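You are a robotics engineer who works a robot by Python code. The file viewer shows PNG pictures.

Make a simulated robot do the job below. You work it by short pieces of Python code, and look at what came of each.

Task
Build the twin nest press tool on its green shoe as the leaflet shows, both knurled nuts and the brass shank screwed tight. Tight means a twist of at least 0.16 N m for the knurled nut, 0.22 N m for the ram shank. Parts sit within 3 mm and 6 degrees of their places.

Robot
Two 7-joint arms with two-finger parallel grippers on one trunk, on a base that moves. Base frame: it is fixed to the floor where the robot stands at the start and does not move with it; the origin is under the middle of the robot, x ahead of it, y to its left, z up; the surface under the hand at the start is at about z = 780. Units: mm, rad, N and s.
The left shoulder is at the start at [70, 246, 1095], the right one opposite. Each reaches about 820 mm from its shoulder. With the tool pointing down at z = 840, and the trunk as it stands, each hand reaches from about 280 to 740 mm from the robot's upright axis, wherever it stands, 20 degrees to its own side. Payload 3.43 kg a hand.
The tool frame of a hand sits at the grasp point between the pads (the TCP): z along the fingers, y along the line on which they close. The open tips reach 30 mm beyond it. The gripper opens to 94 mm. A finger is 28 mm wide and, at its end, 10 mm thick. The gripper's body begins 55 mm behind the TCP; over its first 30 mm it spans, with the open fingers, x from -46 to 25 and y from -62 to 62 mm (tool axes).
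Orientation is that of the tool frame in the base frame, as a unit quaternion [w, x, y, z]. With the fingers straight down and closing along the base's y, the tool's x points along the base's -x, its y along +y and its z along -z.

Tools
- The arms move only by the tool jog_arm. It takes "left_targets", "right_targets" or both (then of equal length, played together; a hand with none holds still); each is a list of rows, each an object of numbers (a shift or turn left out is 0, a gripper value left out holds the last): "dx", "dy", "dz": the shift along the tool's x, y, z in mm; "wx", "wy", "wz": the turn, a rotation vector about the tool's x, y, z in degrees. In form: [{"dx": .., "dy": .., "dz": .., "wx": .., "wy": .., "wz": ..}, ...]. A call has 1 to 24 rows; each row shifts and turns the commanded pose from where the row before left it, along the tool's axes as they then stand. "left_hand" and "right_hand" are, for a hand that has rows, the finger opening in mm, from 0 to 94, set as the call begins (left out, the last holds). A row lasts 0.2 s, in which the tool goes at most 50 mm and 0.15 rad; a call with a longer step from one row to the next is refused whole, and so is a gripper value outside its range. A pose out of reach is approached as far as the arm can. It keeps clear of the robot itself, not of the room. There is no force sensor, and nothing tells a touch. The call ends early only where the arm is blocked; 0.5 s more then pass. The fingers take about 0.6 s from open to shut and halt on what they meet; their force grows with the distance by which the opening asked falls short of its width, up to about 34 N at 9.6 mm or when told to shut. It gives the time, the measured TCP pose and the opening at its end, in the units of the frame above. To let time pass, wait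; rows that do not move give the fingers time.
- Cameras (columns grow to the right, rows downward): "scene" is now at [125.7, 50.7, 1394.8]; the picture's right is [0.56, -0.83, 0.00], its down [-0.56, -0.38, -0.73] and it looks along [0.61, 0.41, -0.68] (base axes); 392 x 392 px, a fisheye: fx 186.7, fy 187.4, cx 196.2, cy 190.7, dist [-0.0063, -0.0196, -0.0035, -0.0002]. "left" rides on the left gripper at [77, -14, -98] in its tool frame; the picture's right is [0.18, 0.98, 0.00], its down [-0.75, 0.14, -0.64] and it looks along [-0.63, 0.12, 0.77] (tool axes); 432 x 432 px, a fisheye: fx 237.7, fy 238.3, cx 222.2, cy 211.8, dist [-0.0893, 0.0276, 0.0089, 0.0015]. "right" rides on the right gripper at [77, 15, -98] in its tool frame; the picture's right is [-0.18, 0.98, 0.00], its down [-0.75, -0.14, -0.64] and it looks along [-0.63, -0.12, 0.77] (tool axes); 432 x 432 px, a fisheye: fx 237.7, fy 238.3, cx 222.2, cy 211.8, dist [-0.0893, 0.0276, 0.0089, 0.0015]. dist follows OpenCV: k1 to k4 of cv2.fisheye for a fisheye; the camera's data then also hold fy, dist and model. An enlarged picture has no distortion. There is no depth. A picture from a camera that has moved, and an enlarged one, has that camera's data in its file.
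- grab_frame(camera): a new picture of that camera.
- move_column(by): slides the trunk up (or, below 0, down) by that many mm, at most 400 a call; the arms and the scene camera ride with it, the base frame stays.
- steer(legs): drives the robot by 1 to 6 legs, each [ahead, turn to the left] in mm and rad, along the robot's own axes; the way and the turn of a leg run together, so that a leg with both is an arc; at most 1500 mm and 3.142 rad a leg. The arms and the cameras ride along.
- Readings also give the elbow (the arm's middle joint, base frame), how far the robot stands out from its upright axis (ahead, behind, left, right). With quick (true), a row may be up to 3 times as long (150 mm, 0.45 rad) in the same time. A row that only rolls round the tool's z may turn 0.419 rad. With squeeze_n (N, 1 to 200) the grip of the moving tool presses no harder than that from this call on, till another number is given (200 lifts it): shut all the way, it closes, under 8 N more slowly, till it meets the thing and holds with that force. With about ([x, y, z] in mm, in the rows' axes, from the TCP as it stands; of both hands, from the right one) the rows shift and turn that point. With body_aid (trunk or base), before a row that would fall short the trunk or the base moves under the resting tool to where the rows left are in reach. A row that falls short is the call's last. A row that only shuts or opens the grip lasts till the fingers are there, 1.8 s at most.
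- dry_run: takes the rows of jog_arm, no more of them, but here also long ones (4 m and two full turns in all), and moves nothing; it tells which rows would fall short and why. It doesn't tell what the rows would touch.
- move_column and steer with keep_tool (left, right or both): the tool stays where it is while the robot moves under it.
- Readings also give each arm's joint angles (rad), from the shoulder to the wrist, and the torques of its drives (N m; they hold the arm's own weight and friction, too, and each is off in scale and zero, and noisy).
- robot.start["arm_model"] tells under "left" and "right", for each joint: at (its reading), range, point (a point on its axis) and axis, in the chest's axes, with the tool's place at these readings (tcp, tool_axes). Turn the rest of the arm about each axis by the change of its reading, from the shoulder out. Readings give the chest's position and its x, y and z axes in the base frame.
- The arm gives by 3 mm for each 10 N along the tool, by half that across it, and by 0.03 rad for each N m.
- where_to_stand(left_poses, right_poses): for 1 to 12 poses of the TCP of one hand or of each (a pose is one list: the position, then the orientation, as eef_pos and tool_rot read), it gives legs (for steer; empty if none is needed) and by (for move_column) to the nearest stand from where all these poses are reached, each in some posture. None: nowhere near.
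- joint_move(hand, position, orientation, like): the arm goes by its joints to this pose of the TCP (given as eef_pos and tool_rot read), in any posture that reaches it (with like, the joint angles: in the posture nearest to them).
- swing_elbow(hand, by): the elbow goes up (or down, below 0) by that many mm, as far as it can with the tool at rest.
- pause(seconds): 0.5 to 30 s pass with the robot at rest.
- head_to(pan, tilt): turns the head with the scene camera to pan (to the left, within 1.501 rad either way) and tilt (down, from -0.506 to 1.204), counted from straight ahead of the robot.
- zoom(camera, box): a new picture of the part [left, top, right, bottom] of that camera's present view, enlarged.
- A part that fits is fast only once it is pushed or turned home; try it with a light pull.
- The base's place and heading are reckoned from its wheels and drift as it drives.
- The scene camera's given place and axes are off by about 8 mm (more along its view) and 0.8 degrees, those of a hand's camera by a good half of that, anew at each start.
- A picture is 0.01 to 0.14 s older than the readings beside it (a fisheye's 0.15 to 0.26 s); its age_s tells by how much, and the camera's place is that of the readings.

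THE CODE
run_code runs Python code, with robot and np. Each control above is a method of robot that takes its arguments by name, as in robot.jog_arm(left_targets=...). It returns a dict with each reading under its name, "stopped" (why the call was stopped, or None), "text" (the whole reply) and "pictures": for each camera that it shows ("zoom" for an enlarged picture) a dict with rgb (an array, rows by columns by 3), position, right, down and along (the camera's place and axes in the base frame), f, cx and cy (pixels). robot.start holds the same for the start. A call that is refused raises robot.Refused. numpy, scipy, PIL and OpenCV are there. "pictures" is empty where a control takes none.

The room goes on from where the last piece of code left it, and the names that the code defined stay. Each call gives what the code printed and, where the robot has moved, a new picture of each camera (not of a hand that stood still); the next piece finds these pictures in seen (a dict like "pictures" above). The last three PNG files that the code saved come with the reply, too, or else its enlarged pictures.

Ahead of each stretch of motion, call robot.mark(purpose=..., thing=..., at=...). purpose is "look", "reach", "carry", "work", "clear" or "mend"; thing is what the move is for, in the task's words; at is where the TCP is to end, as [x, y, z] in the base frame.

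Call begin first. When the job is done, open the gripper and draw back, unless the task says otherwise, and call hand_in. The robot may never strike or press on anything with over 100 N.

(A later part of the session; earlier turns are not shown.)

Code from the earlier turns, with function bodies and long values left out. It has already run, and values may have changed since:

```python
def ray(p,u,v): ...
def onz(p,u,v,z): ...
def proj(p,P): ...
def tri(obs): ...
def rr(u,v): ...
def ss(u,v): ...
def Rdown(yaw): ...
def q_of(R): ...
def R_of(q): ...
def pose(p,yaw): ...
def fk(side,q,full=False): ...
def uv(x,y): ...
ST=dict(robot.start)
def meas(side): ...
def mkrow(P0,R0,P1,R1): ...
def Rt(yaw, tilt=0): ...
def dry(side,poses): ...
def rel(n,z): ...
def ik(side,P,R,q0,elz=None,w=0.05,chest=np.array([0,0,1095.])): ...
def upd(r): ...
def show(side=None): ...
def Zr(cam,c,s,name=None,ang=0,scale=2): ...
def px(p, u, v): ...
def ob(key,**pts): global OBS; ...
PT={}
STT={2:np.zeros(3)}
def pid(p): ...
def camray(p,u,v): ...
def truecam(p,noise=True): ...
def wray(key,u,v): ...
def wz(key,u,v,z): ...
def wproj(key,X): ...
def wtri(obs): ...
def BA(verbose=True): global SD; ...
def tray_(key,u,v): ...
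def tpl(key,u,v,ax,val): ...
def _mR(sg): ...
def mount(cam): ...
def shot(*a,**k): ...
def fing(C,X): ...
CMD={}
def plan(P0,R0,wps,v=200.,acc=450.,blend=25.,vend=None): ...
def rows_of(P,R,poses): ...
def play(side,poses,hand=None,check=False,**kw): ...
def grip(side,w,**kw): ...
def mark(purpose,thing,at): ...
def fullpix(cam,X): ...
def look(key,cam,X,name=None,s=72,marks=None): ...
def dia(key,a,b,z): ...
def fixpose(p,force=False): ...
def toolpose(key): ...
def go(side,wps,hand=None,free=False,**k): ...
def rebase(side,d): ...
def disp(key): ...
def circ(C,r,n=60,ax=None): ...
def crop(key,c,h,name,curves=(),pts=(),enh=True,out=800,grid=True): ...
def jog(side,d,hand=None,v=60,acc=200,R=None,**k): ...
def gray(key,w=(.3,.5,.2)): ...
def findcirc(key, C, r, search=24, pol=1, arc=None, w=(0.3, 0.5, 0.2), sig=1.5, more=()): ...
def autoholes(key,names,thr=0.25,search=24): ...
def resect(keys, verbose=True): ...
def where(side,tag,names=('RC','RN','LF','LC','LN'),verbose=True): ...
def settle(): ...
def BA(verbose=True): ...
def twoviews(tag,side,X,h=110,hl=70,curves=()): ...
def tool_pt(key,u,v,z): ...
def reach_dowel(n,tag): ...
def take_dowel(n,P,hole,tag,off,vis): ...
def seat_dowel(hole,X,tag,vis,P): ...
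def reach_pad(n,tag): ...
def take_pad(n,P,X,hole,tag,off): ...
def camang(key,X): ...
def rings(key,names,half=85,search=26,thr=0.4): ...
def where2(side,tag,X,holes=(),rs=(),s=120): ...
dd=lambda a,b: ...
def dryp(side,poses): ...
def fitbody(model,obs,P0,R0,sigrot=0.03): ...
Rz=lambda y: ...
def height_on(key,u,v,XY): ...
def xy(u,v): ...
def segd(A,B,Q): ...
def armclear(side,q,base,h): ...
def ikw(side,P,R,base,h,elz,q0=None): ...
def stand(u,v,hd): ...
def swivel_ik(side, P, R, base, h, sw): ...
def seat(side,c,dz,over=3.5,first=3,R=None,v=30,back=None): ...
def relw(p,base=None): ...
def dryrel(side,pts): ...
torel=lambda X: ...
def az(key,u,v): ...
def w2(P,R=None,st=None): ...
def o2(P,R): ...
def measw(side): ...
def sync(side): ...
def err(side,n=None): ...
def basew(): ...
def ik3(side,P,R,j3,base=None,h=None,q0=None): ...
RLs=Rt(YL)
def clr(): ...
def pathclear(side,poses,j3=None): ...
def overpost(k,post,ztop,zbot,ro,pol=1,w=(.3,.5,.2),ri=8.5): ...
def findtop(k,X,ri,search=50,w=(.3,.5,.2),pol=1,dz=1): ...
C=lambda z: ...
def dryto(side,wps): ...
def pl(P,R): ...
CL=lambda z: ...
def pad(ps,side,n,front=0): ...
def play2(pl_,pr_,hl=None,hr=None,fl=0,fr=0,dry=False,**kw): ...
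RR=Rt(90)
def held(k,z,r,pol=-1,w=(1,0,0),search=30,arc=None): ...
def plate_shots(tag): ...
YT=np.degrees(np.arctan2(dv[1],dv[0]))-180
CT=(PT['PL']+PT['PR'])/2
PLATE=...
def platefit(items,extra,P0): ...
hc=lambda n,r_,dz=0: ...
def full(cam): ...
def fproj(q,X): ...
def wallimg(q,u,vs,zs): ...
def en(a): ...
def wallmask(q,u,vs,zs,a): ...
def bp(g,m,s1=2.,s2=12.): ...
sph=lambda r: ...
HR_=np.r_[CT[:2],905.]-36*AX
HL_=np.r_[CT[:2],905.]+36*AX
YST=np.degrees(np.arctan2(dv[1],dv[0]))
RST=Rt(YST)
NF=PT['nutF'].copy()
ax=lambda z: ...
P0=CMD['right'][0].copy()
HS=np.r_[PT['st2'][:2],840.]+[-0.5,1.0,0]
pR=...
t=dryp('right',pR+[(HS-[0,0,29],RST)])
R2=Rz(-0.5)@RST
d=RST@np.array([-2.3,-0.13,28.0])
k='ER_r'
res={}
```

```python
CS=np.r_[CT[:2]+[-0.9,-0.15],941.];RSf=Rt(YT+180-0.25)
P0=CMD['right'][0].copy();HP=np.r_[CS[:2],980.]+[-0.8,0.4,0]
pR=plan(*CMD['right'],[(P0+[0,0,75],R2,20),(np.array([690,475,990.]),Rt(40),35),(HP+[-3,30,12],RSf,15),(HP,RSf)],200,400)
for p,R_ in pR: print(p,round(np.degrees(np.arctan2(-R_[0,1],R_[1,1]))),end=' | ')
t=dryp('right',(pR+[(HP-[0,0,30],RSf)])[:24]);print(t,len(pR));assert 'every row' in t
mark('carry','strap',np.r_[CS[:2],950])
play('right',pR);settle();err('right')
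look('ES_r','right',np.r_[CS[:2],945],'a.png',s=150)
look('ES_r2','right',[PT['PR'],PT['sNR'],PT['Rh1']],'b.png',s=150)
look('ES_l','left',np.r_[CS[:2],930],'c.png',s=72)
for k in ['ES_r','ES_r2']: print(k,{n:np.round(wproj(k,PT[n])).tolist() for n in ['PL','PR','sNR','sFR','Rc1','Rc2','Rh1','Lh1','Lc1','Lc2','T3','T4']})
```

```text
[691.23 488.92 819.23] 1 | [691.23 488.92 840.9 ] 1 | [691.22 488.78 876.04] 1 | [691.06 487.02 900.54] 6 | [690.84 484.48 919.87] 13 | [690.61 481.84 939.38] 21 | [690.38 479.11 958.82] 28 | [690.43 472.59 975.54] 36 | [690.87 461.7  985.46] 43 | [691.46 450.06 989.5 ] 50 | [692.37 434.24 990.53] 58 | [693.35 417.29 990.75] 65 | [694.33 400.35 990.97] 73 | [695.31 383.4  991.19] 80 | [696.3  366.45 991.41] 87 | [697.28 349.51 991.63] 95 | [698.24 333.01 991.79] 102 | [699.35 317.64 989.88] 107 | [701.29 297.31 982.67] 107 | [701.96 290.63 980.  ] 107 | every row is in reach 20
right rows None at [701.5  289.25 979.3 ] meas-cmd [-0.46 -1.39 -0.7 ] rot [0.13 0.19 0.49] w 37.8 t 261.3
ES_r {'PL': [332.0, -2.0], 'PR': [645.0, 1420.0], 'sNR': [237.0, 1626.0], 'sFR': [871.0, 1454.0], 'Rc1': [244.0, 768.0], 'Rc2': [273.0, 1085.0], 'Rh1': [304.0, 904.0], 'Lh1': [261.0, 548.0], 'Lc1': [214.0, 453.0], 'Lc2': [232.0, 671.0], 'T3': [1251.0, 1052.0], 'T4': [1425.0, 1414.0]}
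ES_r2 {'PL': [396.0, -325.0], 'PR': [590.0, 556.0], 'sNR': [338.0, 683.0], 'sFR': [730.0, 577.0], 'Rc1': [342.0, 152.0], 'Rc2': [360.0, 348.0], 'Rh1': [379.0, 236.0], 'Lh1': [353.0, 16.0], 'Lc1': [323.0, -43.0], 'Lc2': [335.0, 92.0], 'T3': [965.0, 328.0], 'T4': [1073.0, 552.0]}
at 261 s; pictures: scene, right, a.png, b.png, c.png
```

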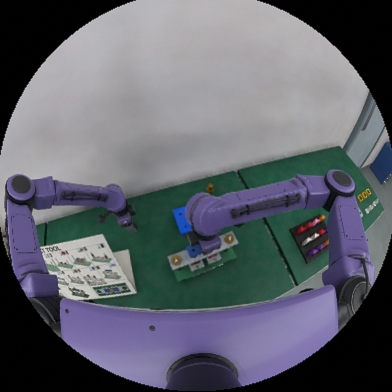

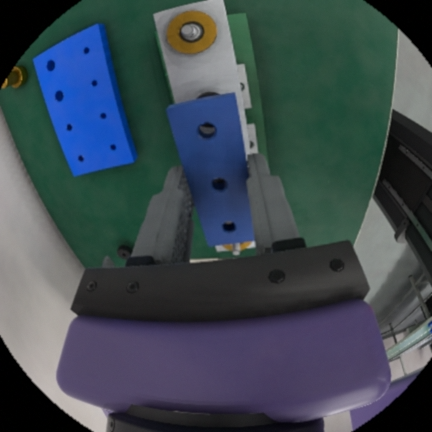

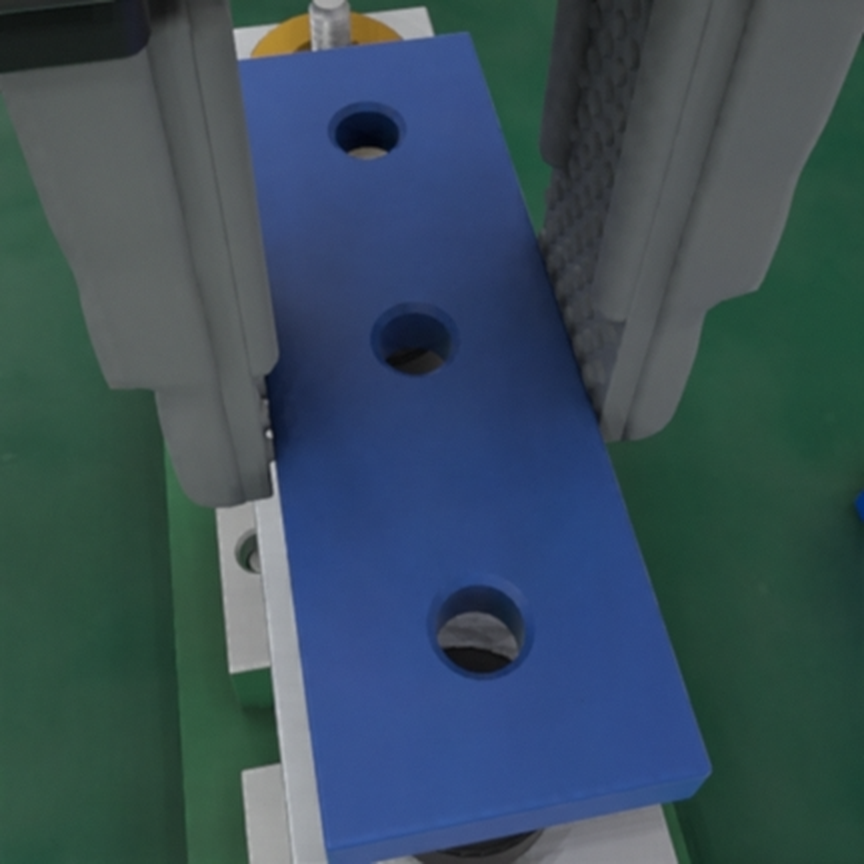

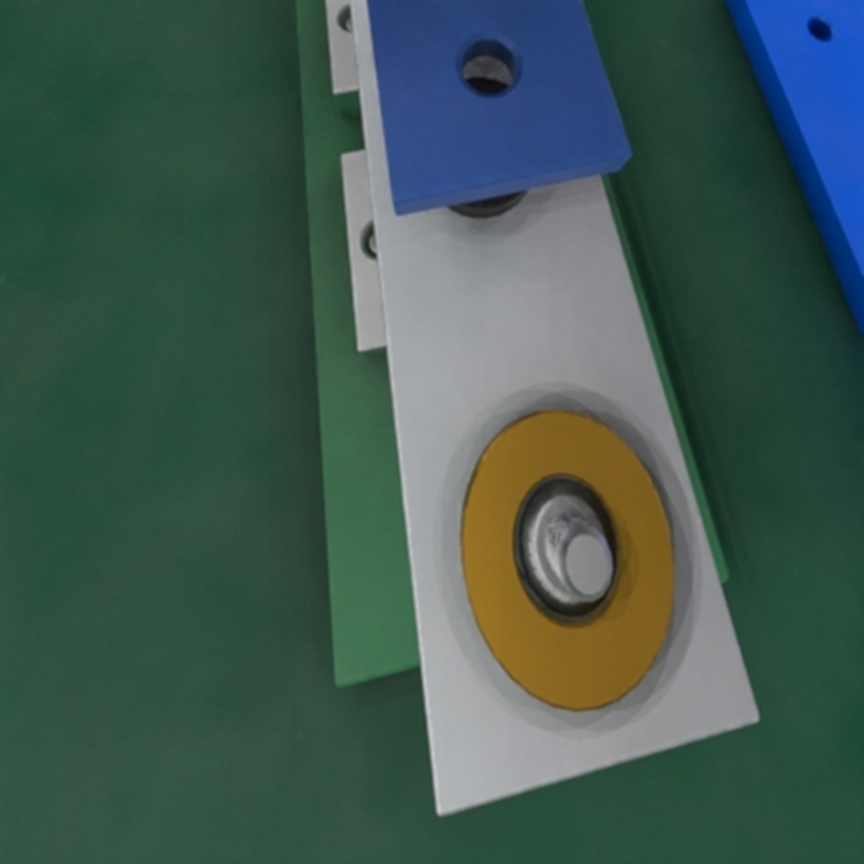

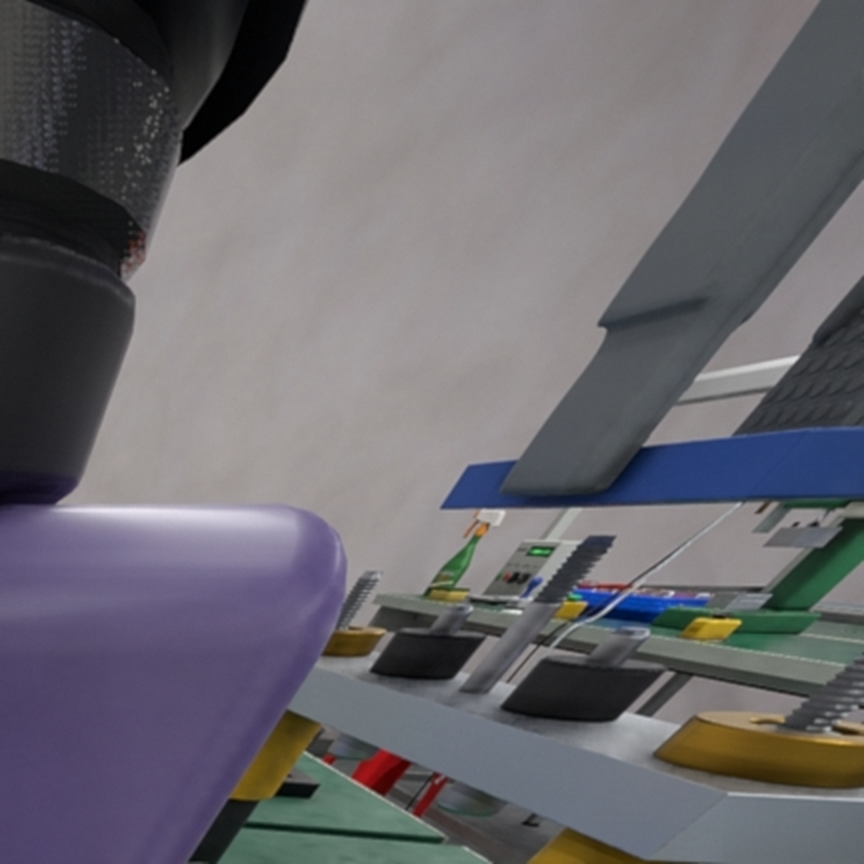

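```python
ob('ES_r2',PR=(588,566),sNR=(336,686),sFR=(728,582),Rc1=(341,153),Rc2=(358,351),qRF=(759,720),qRN=(439,816),T2=(820,29))
ob('ES_r',PL=(329,0),Lc2=(230,673),Rc1=(242,771),qLF=(428,7))
ob('EL_r2',qRF=(528,264),qRN=(323,418));ob('EO_r2',qRF=(764,746),cS=(238,58),pR=(327,246));ob('EO_r',cS=(645,713))
ob('EN_s',PL=(141,434),PR=(615,235),cS=(389,323),pR=(473,300),qRF=(629,184),qRN=(690,291),qLF=(70,415),qLN=(111,545),sNL=(155,667),sNR=(683,424),Lh1=(330.5,509),Rh1=(483.5,438),T1=(233,141.5),T2=(327,110),T3=(419,79),T4=(509,49))
PT['cS']=CS.copy();PT['pR']=np.r_[HR_[:2],924.]
for n,m in [('qRF','cRF'),('qRN','cRN'),('qLF','cLF')]: PT[n]=np.r_[CT[:2],905.]+Rz(YT+180)@np.array(PLATE[m],float)
BA(False)
for n in ['cS','pR','qRF','qRN','qLF','PL','PR']: print(n,PT[n],SD[n])
k='ES_r';P,R=toolpose(k);print(P,np.degrees(np.arctan2(-R[0,1],R[1,1])))
hs=[]
for x in [35.6,-0.5,-36.5]:
    X=P+R@[x,0,23];e_,X_=findtop(k,X,4.3,search=15,w=(0,0,1));hs.append(X_)
print('stud-hole',PT['cS']-hs[1],'pinR-hole',PT['pR']-hs[0],'yaw strap',np.degrees(np.arctan2(*(hs[2]-hs[0])[[1,0]])),'plate',YT+180)
```

```text
cS [702.58 290.11 941.43] [0.47 0.66 1.99]
pR [713.18 255.89 926.07] [1.08 0.34 4.2 ]
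qRF [763.38 181.92 905.42] [0.36 0.25 0.78]
qRN [716.44 167.08 906.47] [0.28 0.31 1.3 ]
qLF [690.31 413.05 904.82] [0.36 0.91 0.95]
PL [673.98 383.6  929.96] [0.22 0.23 0.41]
PR [733.4  197.22 929.96] [0.23 0.21 0.42]
[701.83 290.6  979.79] 107.9182659695655
found [0.25 1.75] 0.52 in tool [35.78  0.02 23.  ] at [712.81 256.53 956.8 ]
found [0.5 0.5] 0.56 in tool [-0.42 -0.05 23.  ] at [701.73 290.99 956.79]
found [-0.25 -1.  ] 0.65 in tool [-36.7   0.   23. ] at [690.52 325.5  956.77]
stud-hole [  0.85  -0.88 -15.36] pinR-hole [  0.37  -0.63 -30.73] yaw strap 107.90839525953433 plate 107.70773607404305
at 261 s; pictures: none, as the robot has not moved
```

```python
seat('right',[0.9,-0.7],-29.8,over=1.5,first=3,v=25,back=0,R=Rz(-0.2)@RSf)
look('ET_r','right',np.r_[CS[:2],925],'a.png',s=150)
look('ET_l','left',np.r_[CS[:2],930],'c.png',s=72)
```

```text
right rows 8 at [702.93 289.86 949.7 ] meas-cmd [ 0.07 -0.07  1.  ] rot [-0.02  0.16  0.52] w 37.8 t 263.2
at 263 s; pictures: scene, right, a.png, c.png
```

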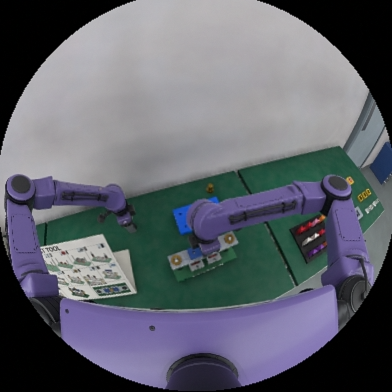

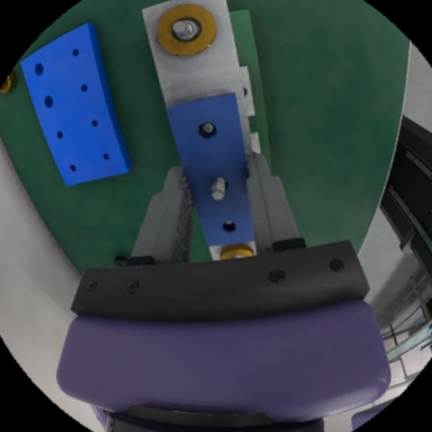

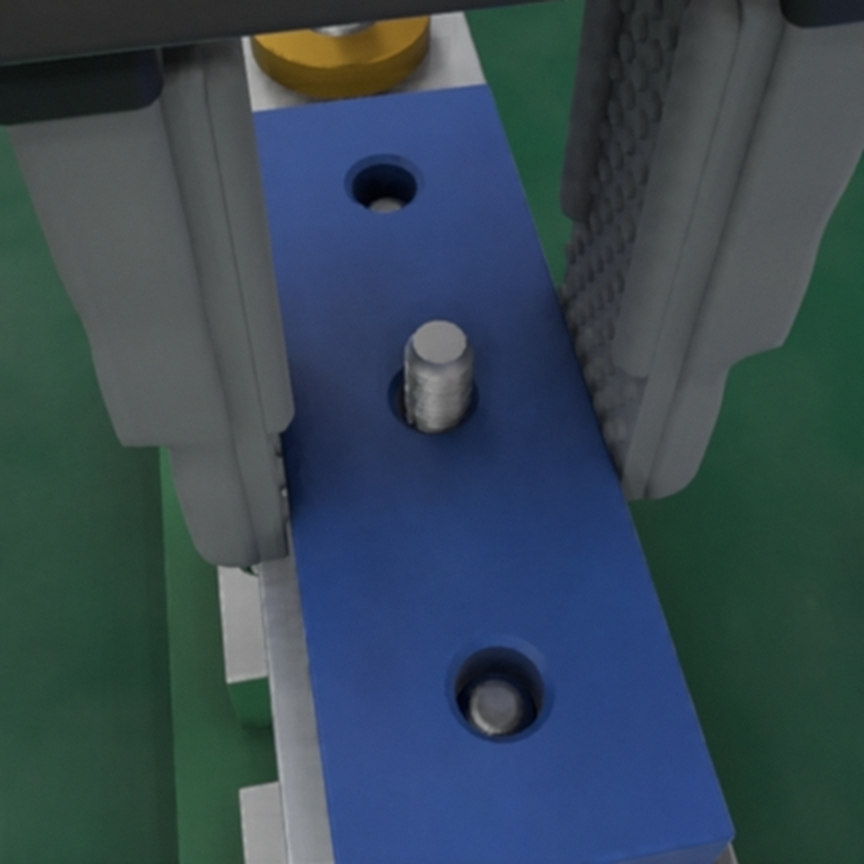

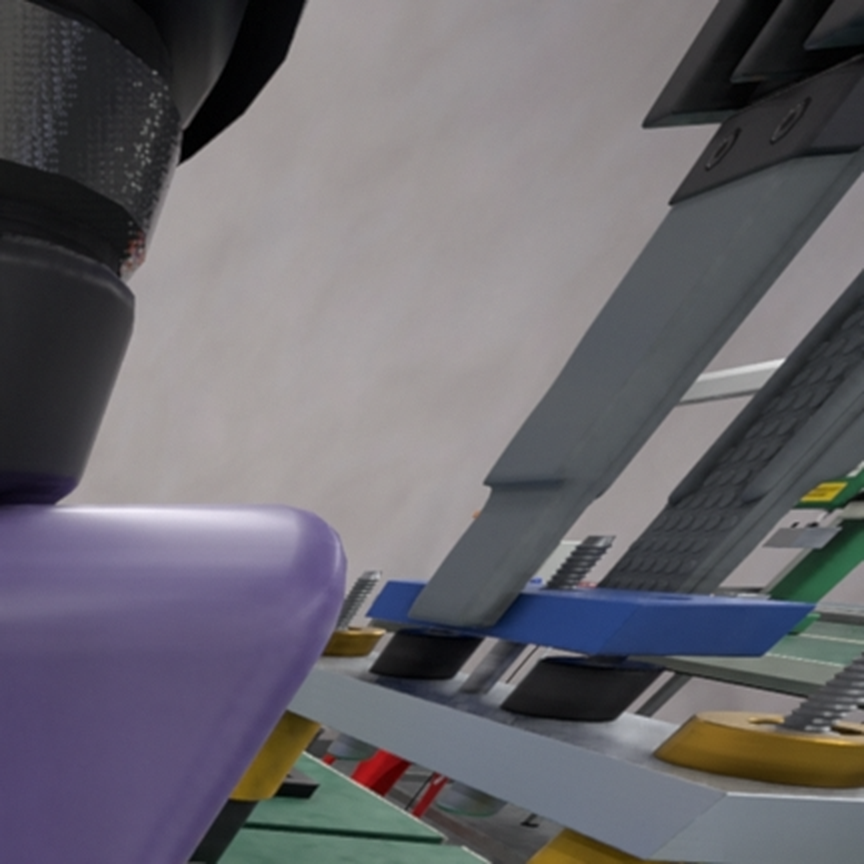

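```python
look('ET_ln','left',NF,None,s=110)
look('ET_l2','left',[PT['st2'],PT['foot'],PT['sFL']],None,s=150)
k='ET_ln';e,Xn=findtop(k,NF,4.5,search=40,dz=0.5)
crop(k,(432,432),260,'a.png',[circ(Xn,17),circ(Xn,4.5),circ(Xn-[0,0,14],17)])
print(toolpose(k)[0],measw('left')[0])
for kk in ['DE_r2']:
    crop(kk,(345,125),80,'b.png',[circ(NF,17),circ(NF-[0,0,14],17),circ(NF-[0,0,20],11)])
```

```text
found [-4.25 11.25] 0.76 in tool [-0.65  0.3  41.4 ] at [862.49 584.37 798.63]
[862.01 584.87 840.03] [861.72 584.3  840.5 ]
at 263 s; pictures: a.png, b.png
```

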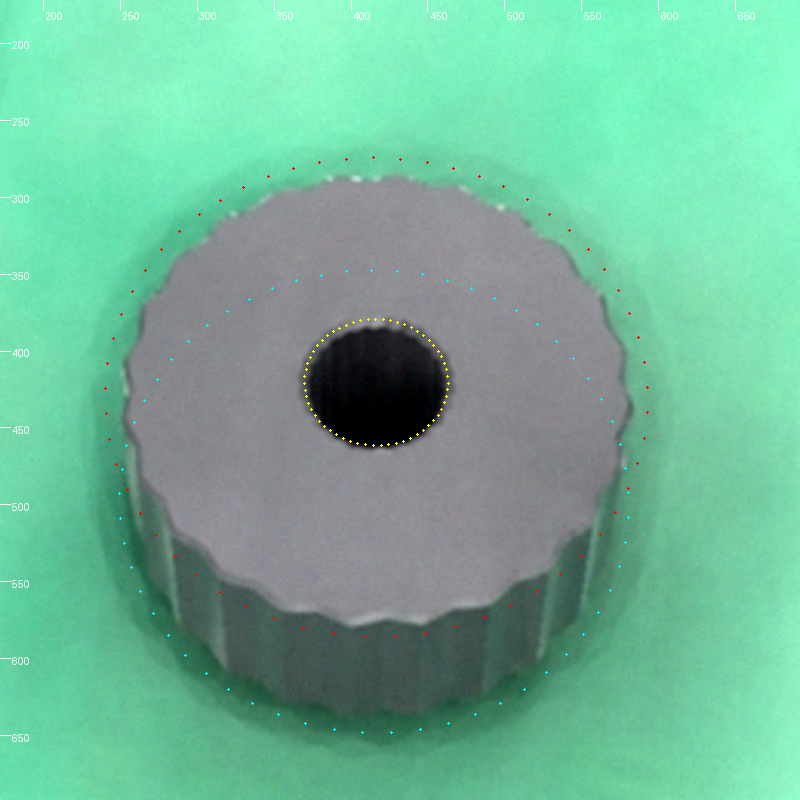

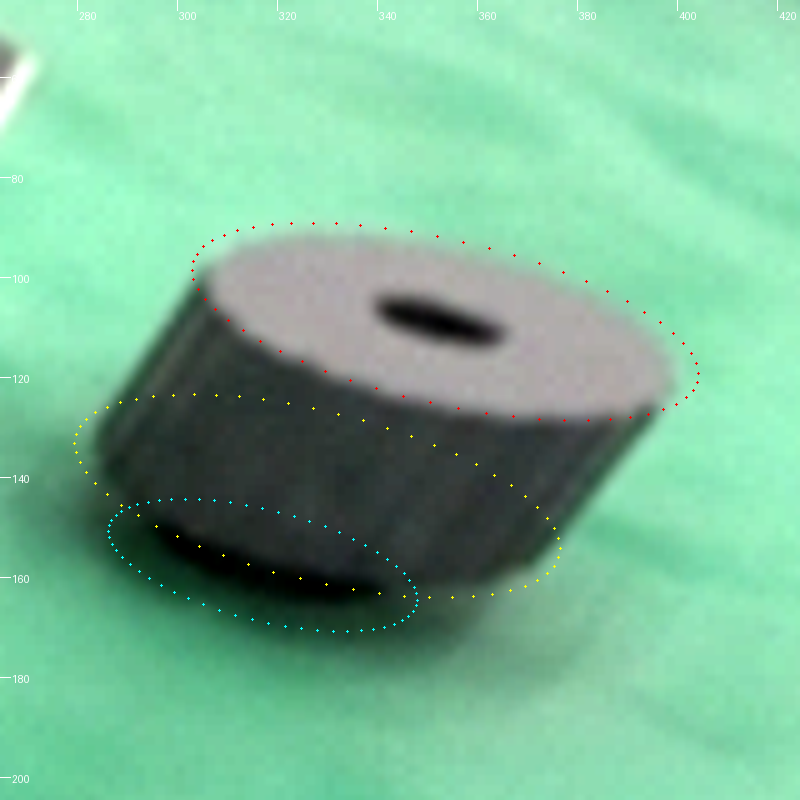

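```python
P0,Rr0=CMD['right'];P0=P0.copy();WR=np.array([975,158,866.])
pR=[(P0+[0,0,0.7],Rr0),(P0+[0,0,1],Rr0)]+plan(P0+[0,0,1],Rr0,[(P0+[0,0,42],Rr0,12),(np.array([880,200,955.]),Rr0,70),(WR,Rr0)],200,400)
PL0=CMD['left'][0].copy();d=RLs@np.array([e[0]+0.2,e[1],22.9])
pL=plan(PL0,RLs,[(PL0+d,RLs)],60,200)
t=play2(pL,pR,fl=4,dry=True);print(t);assert 'every row' in t[0]
mark('reach','knurled nut',np.r_[NF[:2],817])
play2(pL,pR,hr=58,fl=4);grip('left',0)
look('EU_ln','left',NF,'a.png',s=110)
look('EU_r','right',[PT['PR'],CS],'b.png',s=72)
look('EU_l','left',np.r_[CS[:2],930],'c.png',s=72)
```

```text
('every row is in reach', 14)
left rows 14 at [860.91 584.49 819.2 ] meas-cmd [-3.23 -0.25 -2.9 ] rot [0.   0.   0.14] w 56.1 t 267.3
right rows 14 at [975.88 159.93 867.5 ] meas-cmd [0.88 1.93 1.5 ] rot [0.   0.   0.11] w 57.9 t 267.3
left rows None at [860.91 584.59 819.2 ] meas-cmd [-3.23 -0.15 -2.9 ] rot [0.   0.   0.14] w 30.5 t 268.3
at 268 s; pictures: scene, right, left, a.png, b.png, c.png
```

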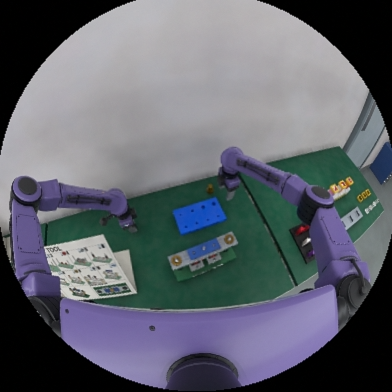

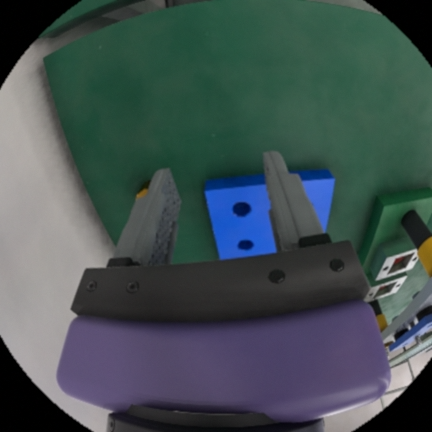

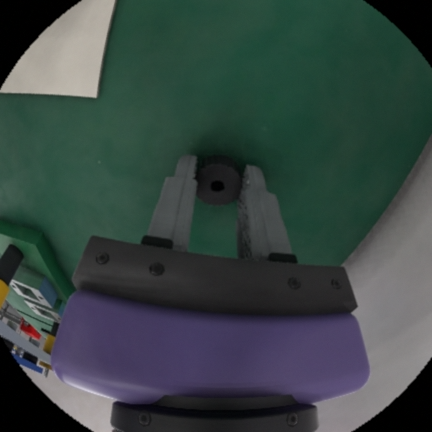

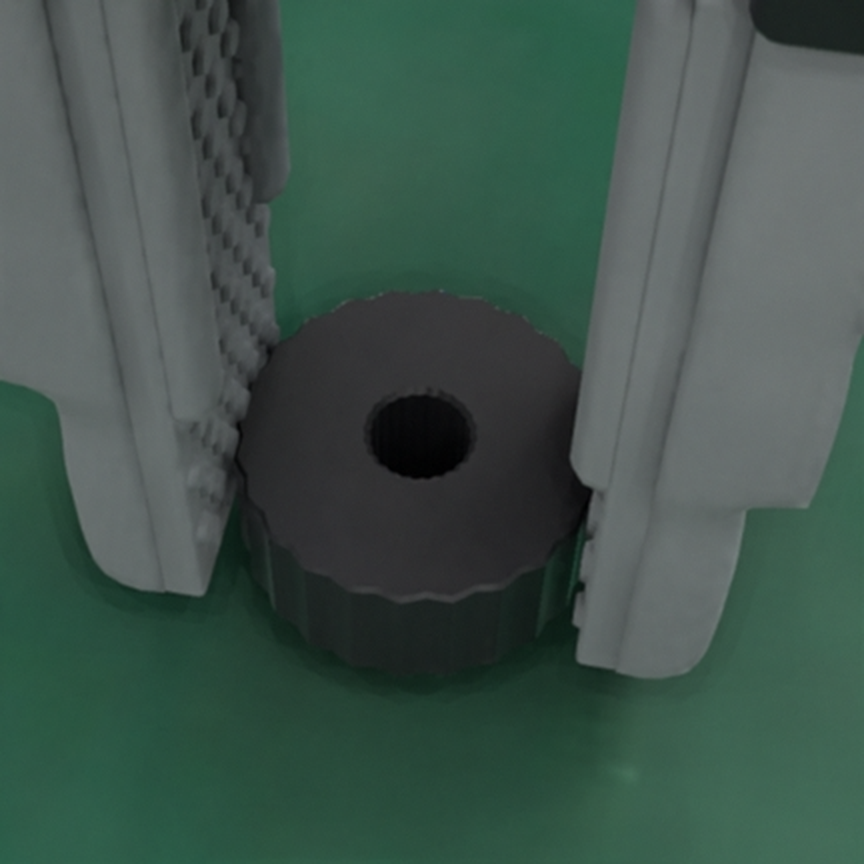

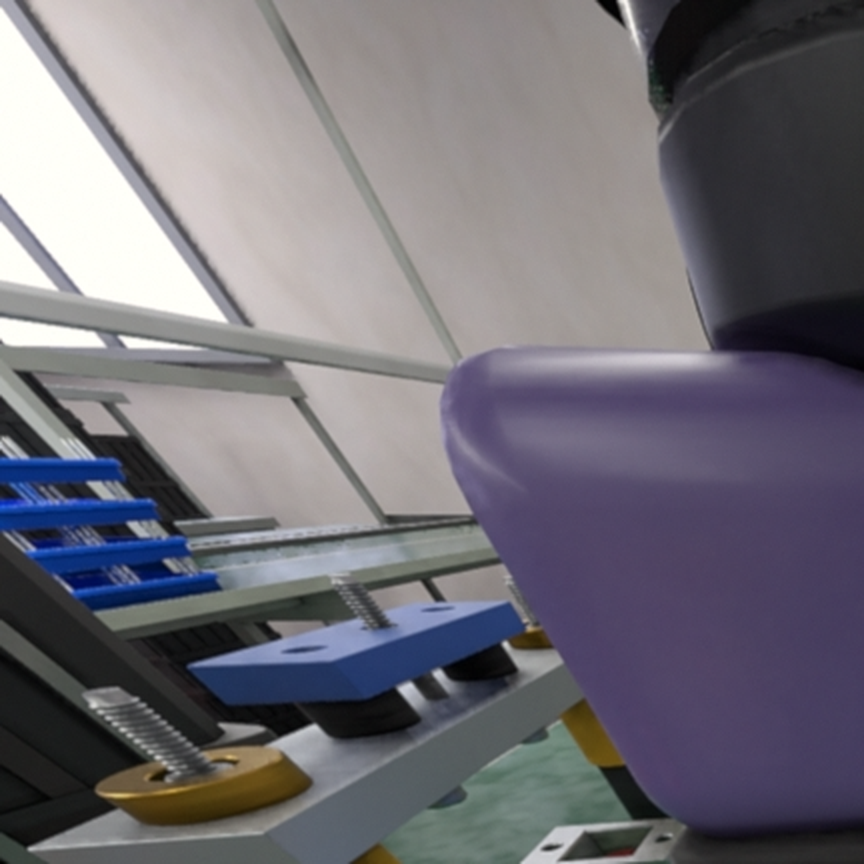

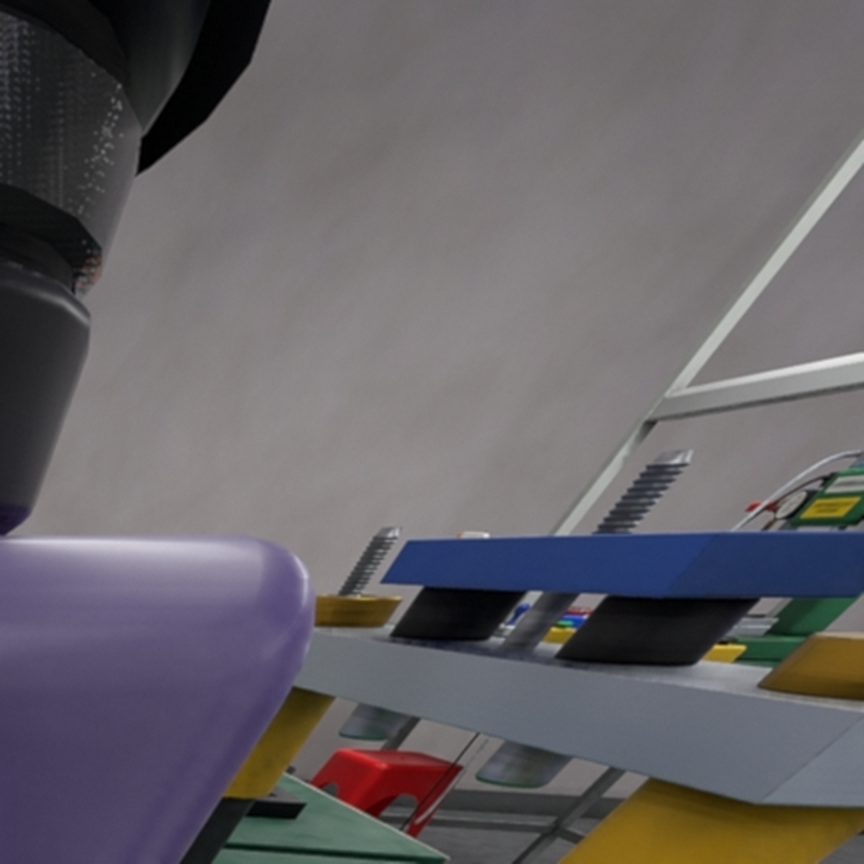

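```python
show()
def armpts(side,q=None):
    q=np.array(ST[side+'_joint angles']) if q is None else q;base=basew();h=ST['chest position'][2]
    Rb=Rz(np.degrees(base[2]));o=np.array([base[0],base[1],h]);P,R,pts=fk(side,q,True);W=lambda p:Rb@p+o
    return W(pts[1]),W(pts[3]),W(pts[5]),W(P)
sh,el,wr,tcp=armpts('right');print(sh,el,wr,tcp)
t=np.linspace(0,2*np.pi,72)
ring=np.vstack([np.c_[PT['PR'][0]+112*np.cos(t),PT['PR'][1]+112*np.sin(t),0*t+z] for z in [1040,1070,1100]])
print('fore',segd(el,wr,ring),'upper',segd(sh,el,ring),'hand',segd(wr,tcp,ring))
q0=np.array(ST['left_joint angles'])
for yaw in [-72,0,40,50]:
    q,er=ik3('left',np.r_[PT['PR'][:2],970],Rt(yaw),1.05,None,None,np.array([1.97,-.19,1.08,1.63,-.81,-1.2,.69+np.radians(yaw+72)]));print(yaw,q,er)
```

```text
left [864.3 580.5 819.2] yaw -72.43 tilt 0.00 roll 0.00 w 30.5 q [ 1.74  0.63  0.55  1.62 -1.21 -0.76 -0.18] elb [712.2, 725.4, 1273.1]
right [976.4 154.9 867.6] yaw 106.93 tilt 0.07 roll -0.09 w 57.9 q [ 1.2   0.37  1.61  1.   -1.36 -1.55 -0.8 ] elb [698.6, -5.9, 1156.7]
t 268.3 base [382.5, 333.2, -0.041] chest [380.4, 331.8, 1255.0]
[ 442.     85.51 1255.06] [ 700.48   -1.59 1153.5 ] [ 977.85  161.27 1057.16] [978.27 161.15 867.16]
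fore 44.69013540592684 upper 104.42314021608786 hand 135.21170092044932
-72 [ 1.89 -0.2   1.05  1.6  -0.89 -1.18  0.71] 2.6225819772555064e-13
0 [ 1.89 -0.2   1.05  1.6  -0.89 -1.18  1.96] 2.3704094211047926e-13
40 [ 1.89 -0.2   1.05  1.6  -0.89 -1.18  2.66] 3.001987619153219e-13
50 [ 1.89 -0.2   1.05  1.6  -0.89 -1.18  2.84] 2.728493542257437e-13
at 268 s; pictures: none, as the robot has not moved
```

```python
b=basew();h=ST['chest position'][2];SH=PT['shT'].copy()
ql=np.array(ST['left_joint angles']);qr=np.array(ST['right_joint angles'])
for dth in [0,0.18,0.22,0.26]:
    bb=b+[0,0,dth];print('turn',dth)
    for j3 in [0.5,1.0]:
        q,er=ik3('left',[850,510,900],RLs,j3,bb,h,ql);print('  left',q,round(er,1),armclear('left',q,bb,h))
    for z in [812,850]:
        q,er=ik3('right',np.r_[SH[:2],z],Rt(107.7),1.2,bb,h,qr);print('  right',z,q,round(er,1))
    q,er=ik3('right',np.r_[CS[:2],965],Rt(107.7),1.0,bb,h,qr);print('  right c',q,round(er,1))
print(uv(*SH[:2]),ST['stands out'])
```

```text
turn 0
  left [ 2.01  0.45  0.5   1.83 -1.05 -0.79 -0.02] 0.0 {'fore': 96, 'wrist': 90, 'cam': 71, 'elbow': array([ 715.,  682., 1345.])}
  left [ 1.65  0.77  1.    1.83 -1.31 -1.24  0.18] 0.0 {'fore': 74, 'wrist': 90, 'cam': 71, 'elbow': array([ 691.,  754., 1257.])}
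  right 812 [ 1.19 -0.14  1.2   0.19 -0.99 -1.26 -1.21] 23.5
  right 850 [ 1.25 -0.15  1.2   0.19 -0.93 -1.37 -1.18] 13.0
  right c [ 1.89  0.34  1.    2.17 -1.23 -1.21  0.16] 0.0
turn 0.18
  left [ 1.99  0.11  0.5   1.63 -0.74 -0.74 -0.27] 0.0 {'fore': 95, 'wrist': 90, 'cam': 71, 'elbow': array([ 684.,  646., 1348.])}
  left [ 1.65  0.47  1.    1.63 -1.19 -1.21  0.06] 0.0 {'fore': 71, 'wrist': 90, 'cam': 71, 'elbow': array([ 666.,  734., 1260.])}
  right 812 [ 1.25  0.22  1.2   0.57 -1.01 -1.27 -1.03] 0.0
  right 850 [ 1.35  0.32  1.2   0.77 -1.03 -1.32 -0.92] 0.0
  right c [ 1.83  0.61  1.    2.32 -1.33 -1.32  0.32] 0.0
turn 0.22
  left [ 1.98  0.05  0.5   1.58 -0.67 -0.75 -0.32] 0.0 {'fore': 95, 'wrist': 90, 'cam': 71, 'elbow': array([ 676.,  639., 1346.])}
  left [ 1.65  0.4   1.    1.58 -1.16 -1.21  0.03] 0.0 {'fore': 70, 'wrist': 90, 'cam': 71, 'elbow': array([ 660.,  728., 1260.])}
  right 812 [ 1.27  0.33  1.2   0.7  -1.05 -1.24 -0.97] 0.0
  right 850 [ 1.36  0.41  1.2   0.86 -1.06 -1.3  -0.88] 0.0
  right c [ 1.82  0.67  1.    2.36 -1.35 -1.35  0.36] 0.0
turn 0.26
  left [ 1.97 -0.02  0.5   1.53 -0.61 -0.76 -0.37] 0.0 {'fore': 94, 'wrist': 90, 'cam': 71, 'elbow': array([ 668.,  633., 1344.])}
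  left [ 1.64  0.33  1.    1.53 -1.13 -1.21 -0.  ] 0.0 {'fore': 69, 'wrist': 90, 'cam': 71, 'elbow': array([ 653.,  722., 1260.])}
  right 812 [ 1.29  0.42  1.2   0.8  -1.08 -1.22 -0.93] 0.0
  right 850 [ 1.37  0.5   1.2   0.95 -1.08 -1.28 -0.85] 0.0
  right c [ 1.8   0.73  1.    2.39 -1.37 -1.38  0.39] 0.0
[1057.22  -14.15] [661.0, 272.0, 484.0, 392.0]
at 268 s; pictures: none, as the robot has not moved
```

```python
PL0=CMD['left'][0].copy();WL=np.array([850,510,900.])
pL=plan(PL0,RLs,[(PL0+[0,0,35],RLs,20),(WL,RLs)],150,350)
mark('carry','knurled nut',WL)
play('left',pL);err('left')
eL=measw('left')[0]-CMD['left'][0];eR=measw('right')[0]-CMD['right'][0];RLm=measw('left')[1];RRm=measw('right')[1]
mark('reach','ram shank',np.r_[SH[:2],812])
r=upd(robot.steer(legs=[[0,0.21]],keep_tool='both'));print(r['stopped']);settle()
STAND=6;STT[6]=STT[5].copy();show();err('left');err('right')
look('FA_s_shoe','scene',np.r_[CT[:2],880],'a.png',s=90)
look('FA_r_tray','right',[PT['T4'],PT['tFR'],PT['T2']],'b.png',s=170)
look('FA_l_tray','left',[PT['T1'],PT['T4'],PT['tFL']],'c.png',s=130)
for k in ['FA_s_shoe','FA_r_tray','FA_l_tray']:
    print(k,{n:np.round(wproj(k,PT[n])).tolist() for n in ['PL','PR','cS','Lh1','Rh1','sNL','sNR','qRF','qLF','T1','T2','T3','T4','tNL','tFL','tNR','tFR','shT']})
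```

```text
left rows None at [847.01 508.9  900.9 ] meas-cmd [-2.99 -1.1   0.9 ] rot [0.   0.   0.14] w 30.5 t 270.3
None
left [851.  506.1 901.4] yaw -72.02 tilt 0.09 roll 0.07 w 30.5 q [ 1.83  0.29  0.76  1.6  -1.   -1.   -0.07] elb [671.8, 694.9, 1300.7]
right [977.7 157.1 867.6] yaw 107.41 tilt 0.18 roll 0.14 w 57.9 q [ 1.17  0.78  1.6   1.34 -1.36 -1.5  -0.67] elb [729.3, -42.0, 1165.0]
t 273.5 base [381.6, 330.1, 0.173] chest [380.1, 331.4, 1252.6]
left rows None at [848.1  510.11 901.4 ] meas-cmd [-1.9   0.11  1.4 ] rot [-0.07 -0.09  0.55] w 30.5 t 273.5
right rows None at [977.06 161.94 867.6 ] meas-cmd [2.06 3.94 1.6 ] rot [0.14 0.18 0.52] w 57.9 t 273.5
FA_s_shoe {'PL': [156.0, 341.0], 'PR': [576.0, 261.0], 'cS': [373.0, 295.0], 'Lh1': [291.0, 436.0], 'Rh1': [427.0, 407.0], 'sNL': [126.0, 529.0], 'sNR': [598.0, 432.0], 'qRF': [592.0, 221.0], 'qLF': [99.0, 313.0], 'T1': [253.0, 119.0], 'T2': [335.0, 109.0], 'T3': [416.0, 99.0], 'T4': [496.0, 89.0], 'tNL': [211.0, 163.0], 'tFL': [182.0, -11.0], 'tNR': [556.0, 120.0], 'tFR': [500.0, -48.0], 'shT': [473.0, -136.0]}
FA_r_tray {'PL': [-366.0, -451.0], 'PR': [-1173.0, -227.0], 'cS': [-708.0, -461.0], 'Lh1': [-288.0, 73.0], 'Rh1': [-420.0, 214.0], 'sNL': [-188.0, 30.0], 'sNR': [-675.0, 587.0], 'qRF': [-866.0, 40.0], 'qLF': [-158.0, -345.0], 'T1': [381.0, 148.0], 'T2': [366.0, 242.0], 'T3': [348.0, 360.0], 'T4': [324.0, 512.0], 'tNL': [314.0, 107.0], 'tFL': [665.0, 83.0], 'tNR': [180.0, 640.0], 'tFR': [767.0, 578.0], 'shT': [1030.0, 444.0]}
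FA_l_tray {'PL': [2434.0, 380.0], 'PR': [1522.0, -219.0], 'cS': [1920.0, -110.0], 'Lh1': [1579.0, 689.0], 'Rh1': [1420.0, 450.0], 'sNL': [1876.0, 1242.0], 'sNR': [1314.0, 338.0], 'qRF': [1260.0, -121.0], 'qLF': [2015.0, 695.0], 'T1': [524.0, 584.0], 'T2': [541.0, 452.0], 'T3': [555.0, 342.0], 'T4': [566.0, 250.0], 'tNL': [632.0, 697.0], 'tFL': [90.0, 600.0], 'tNR': [653.0, 211.0], 'tFR': [275.0, 165.0], 'shT': [106.0, 77.0]}
at 274 s; pictures: scene, left, a.png, b.png, c.png
```

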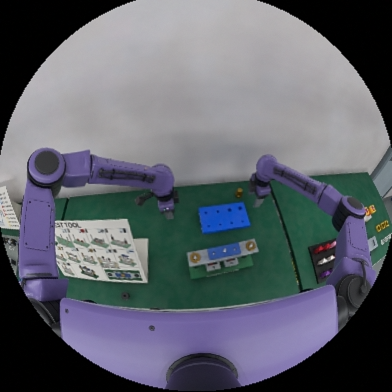

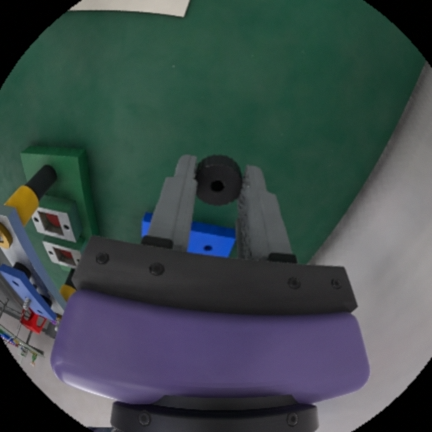

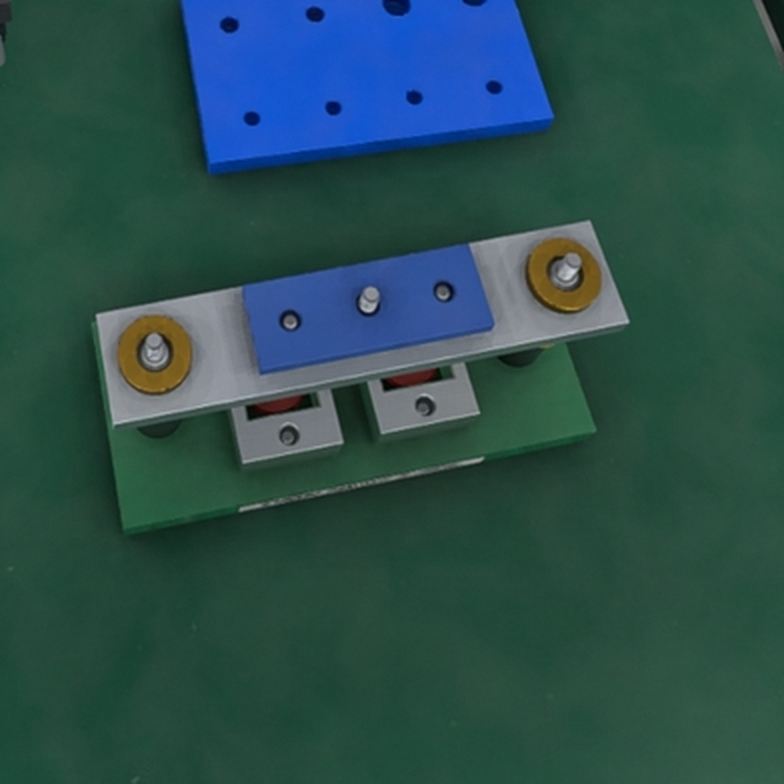

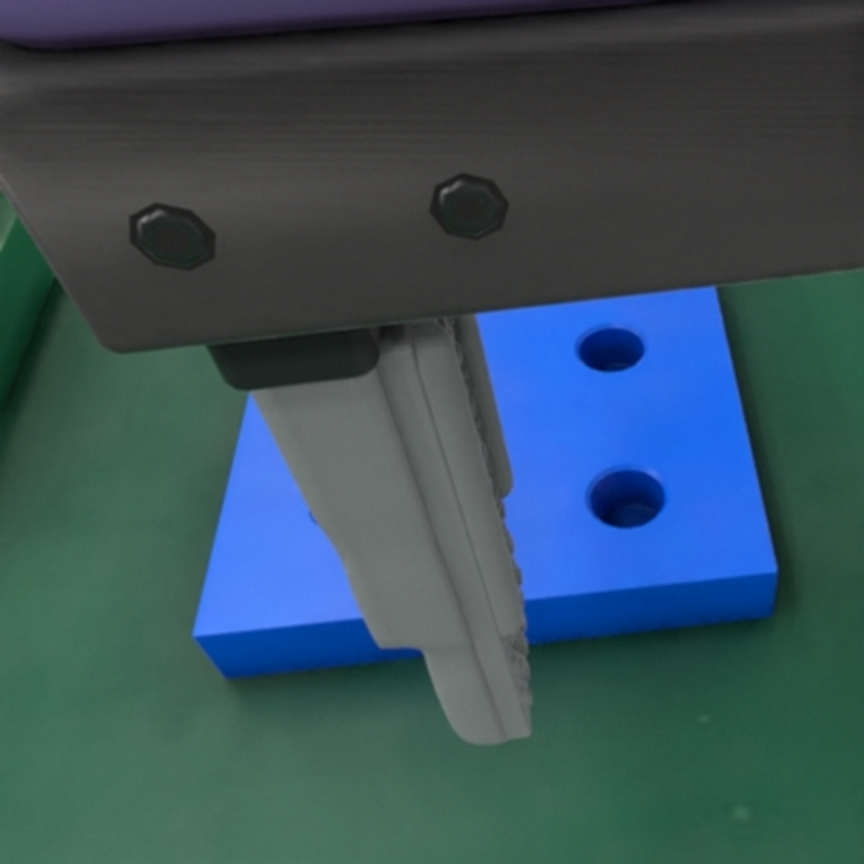

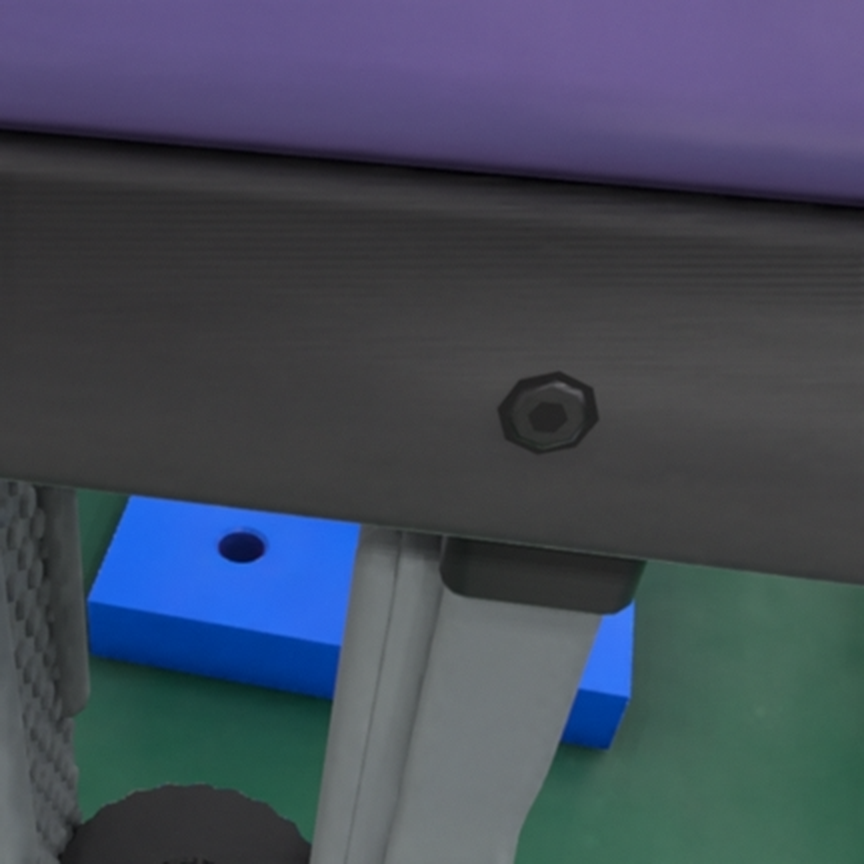

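```python
ob('FA_s_shoe',PL=(154,341),PR=(573,260),cS=(371,294),Lh1=(289,435),Rh1=(425.5,406),sNL=(123,529),sNR=(596,430),qRF=(590,221),qLF=(96,314),T1=(251.5,118.5),T2=(333,108),T3=(414,97.5),T4=(493.5,87.5),tNL=(209,163),tNR=(554,119))
ob('FA_r_tray',tNR=(193,636),tFR=(777,572));ob('FA_l_tray',tNL=(630,696),tFL=(89,599))
BA(False);print(STT[6]);err('left');err('right')
CMD['left']=(measw('left')[0]-eL,CMD['left'][1]);CMD['right']=(measw('right')[0]-eR,CMD['right'][1])
SH=PT['shT'].copy();Rr0=CMD['right'][1];HSH=np.r_[SH[:2],858.]+[0,-1,0]
pR=plan(*CMD['right'],[(HSH+[-10,-10,6],Rr0,15),(HSH,Rr0)],150,300)
t=dryp('right',pR+[(HSH-[0,0,46],Rr0)]);print(t);assert 'every row' in t
play('right',pR);settle();err('right')
look('FB_r','right',[SH,SH-[0,0,35]],'a.png',s=120)
look('FB_r2','right',[PT['tFR'],PT['tNR']],'b.png',s=150)
for k in ['FB_r','FB_r2']: print(k,{n:np.round(wproj(k,PT[n])).tolist() for n in ['T3','T4','tNR','tFR','shT']})
```

```text
[-2.51  2.64  0.  ]
left rows None at [847.65 509.29 901.4 ] meas-cmd [-2.35 -0.71  1.4 ] rot [-0.07 -0.09  0.39] w 30.5 t 273.5
right rows None at [975.64 160.76 867.6 ] meas-cmd [0.64 2.76 1.6 ] rot [0.14 0.18 0.36] w 57.9 t 273.5
every row is in reach
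right rows None at [1033.82  222.18  858.9 ] meas-cmd [-0.28  2.7   0.9 ] rot [0.14 0.18 0.36] w 57.9 t 275.7
FB_r {'T3': [-716.0, 74.0], 'T4': [-863.0, 404.0], 'tNR': [-1234.0, 697.0], 'tFR': [-55.0, 549.0], 'shT': [422.0, 311.0]}
FB_r2 {'T3': [520.0, 73.0], 'T4': [458.0, 214.0], 'tNR': [299.0, 339.0], 'tFR': [802.0, 276.0], 'shT': [1006.0, 174.0]}
at 276 s; pictures: scene, right, a.png, b.png
```

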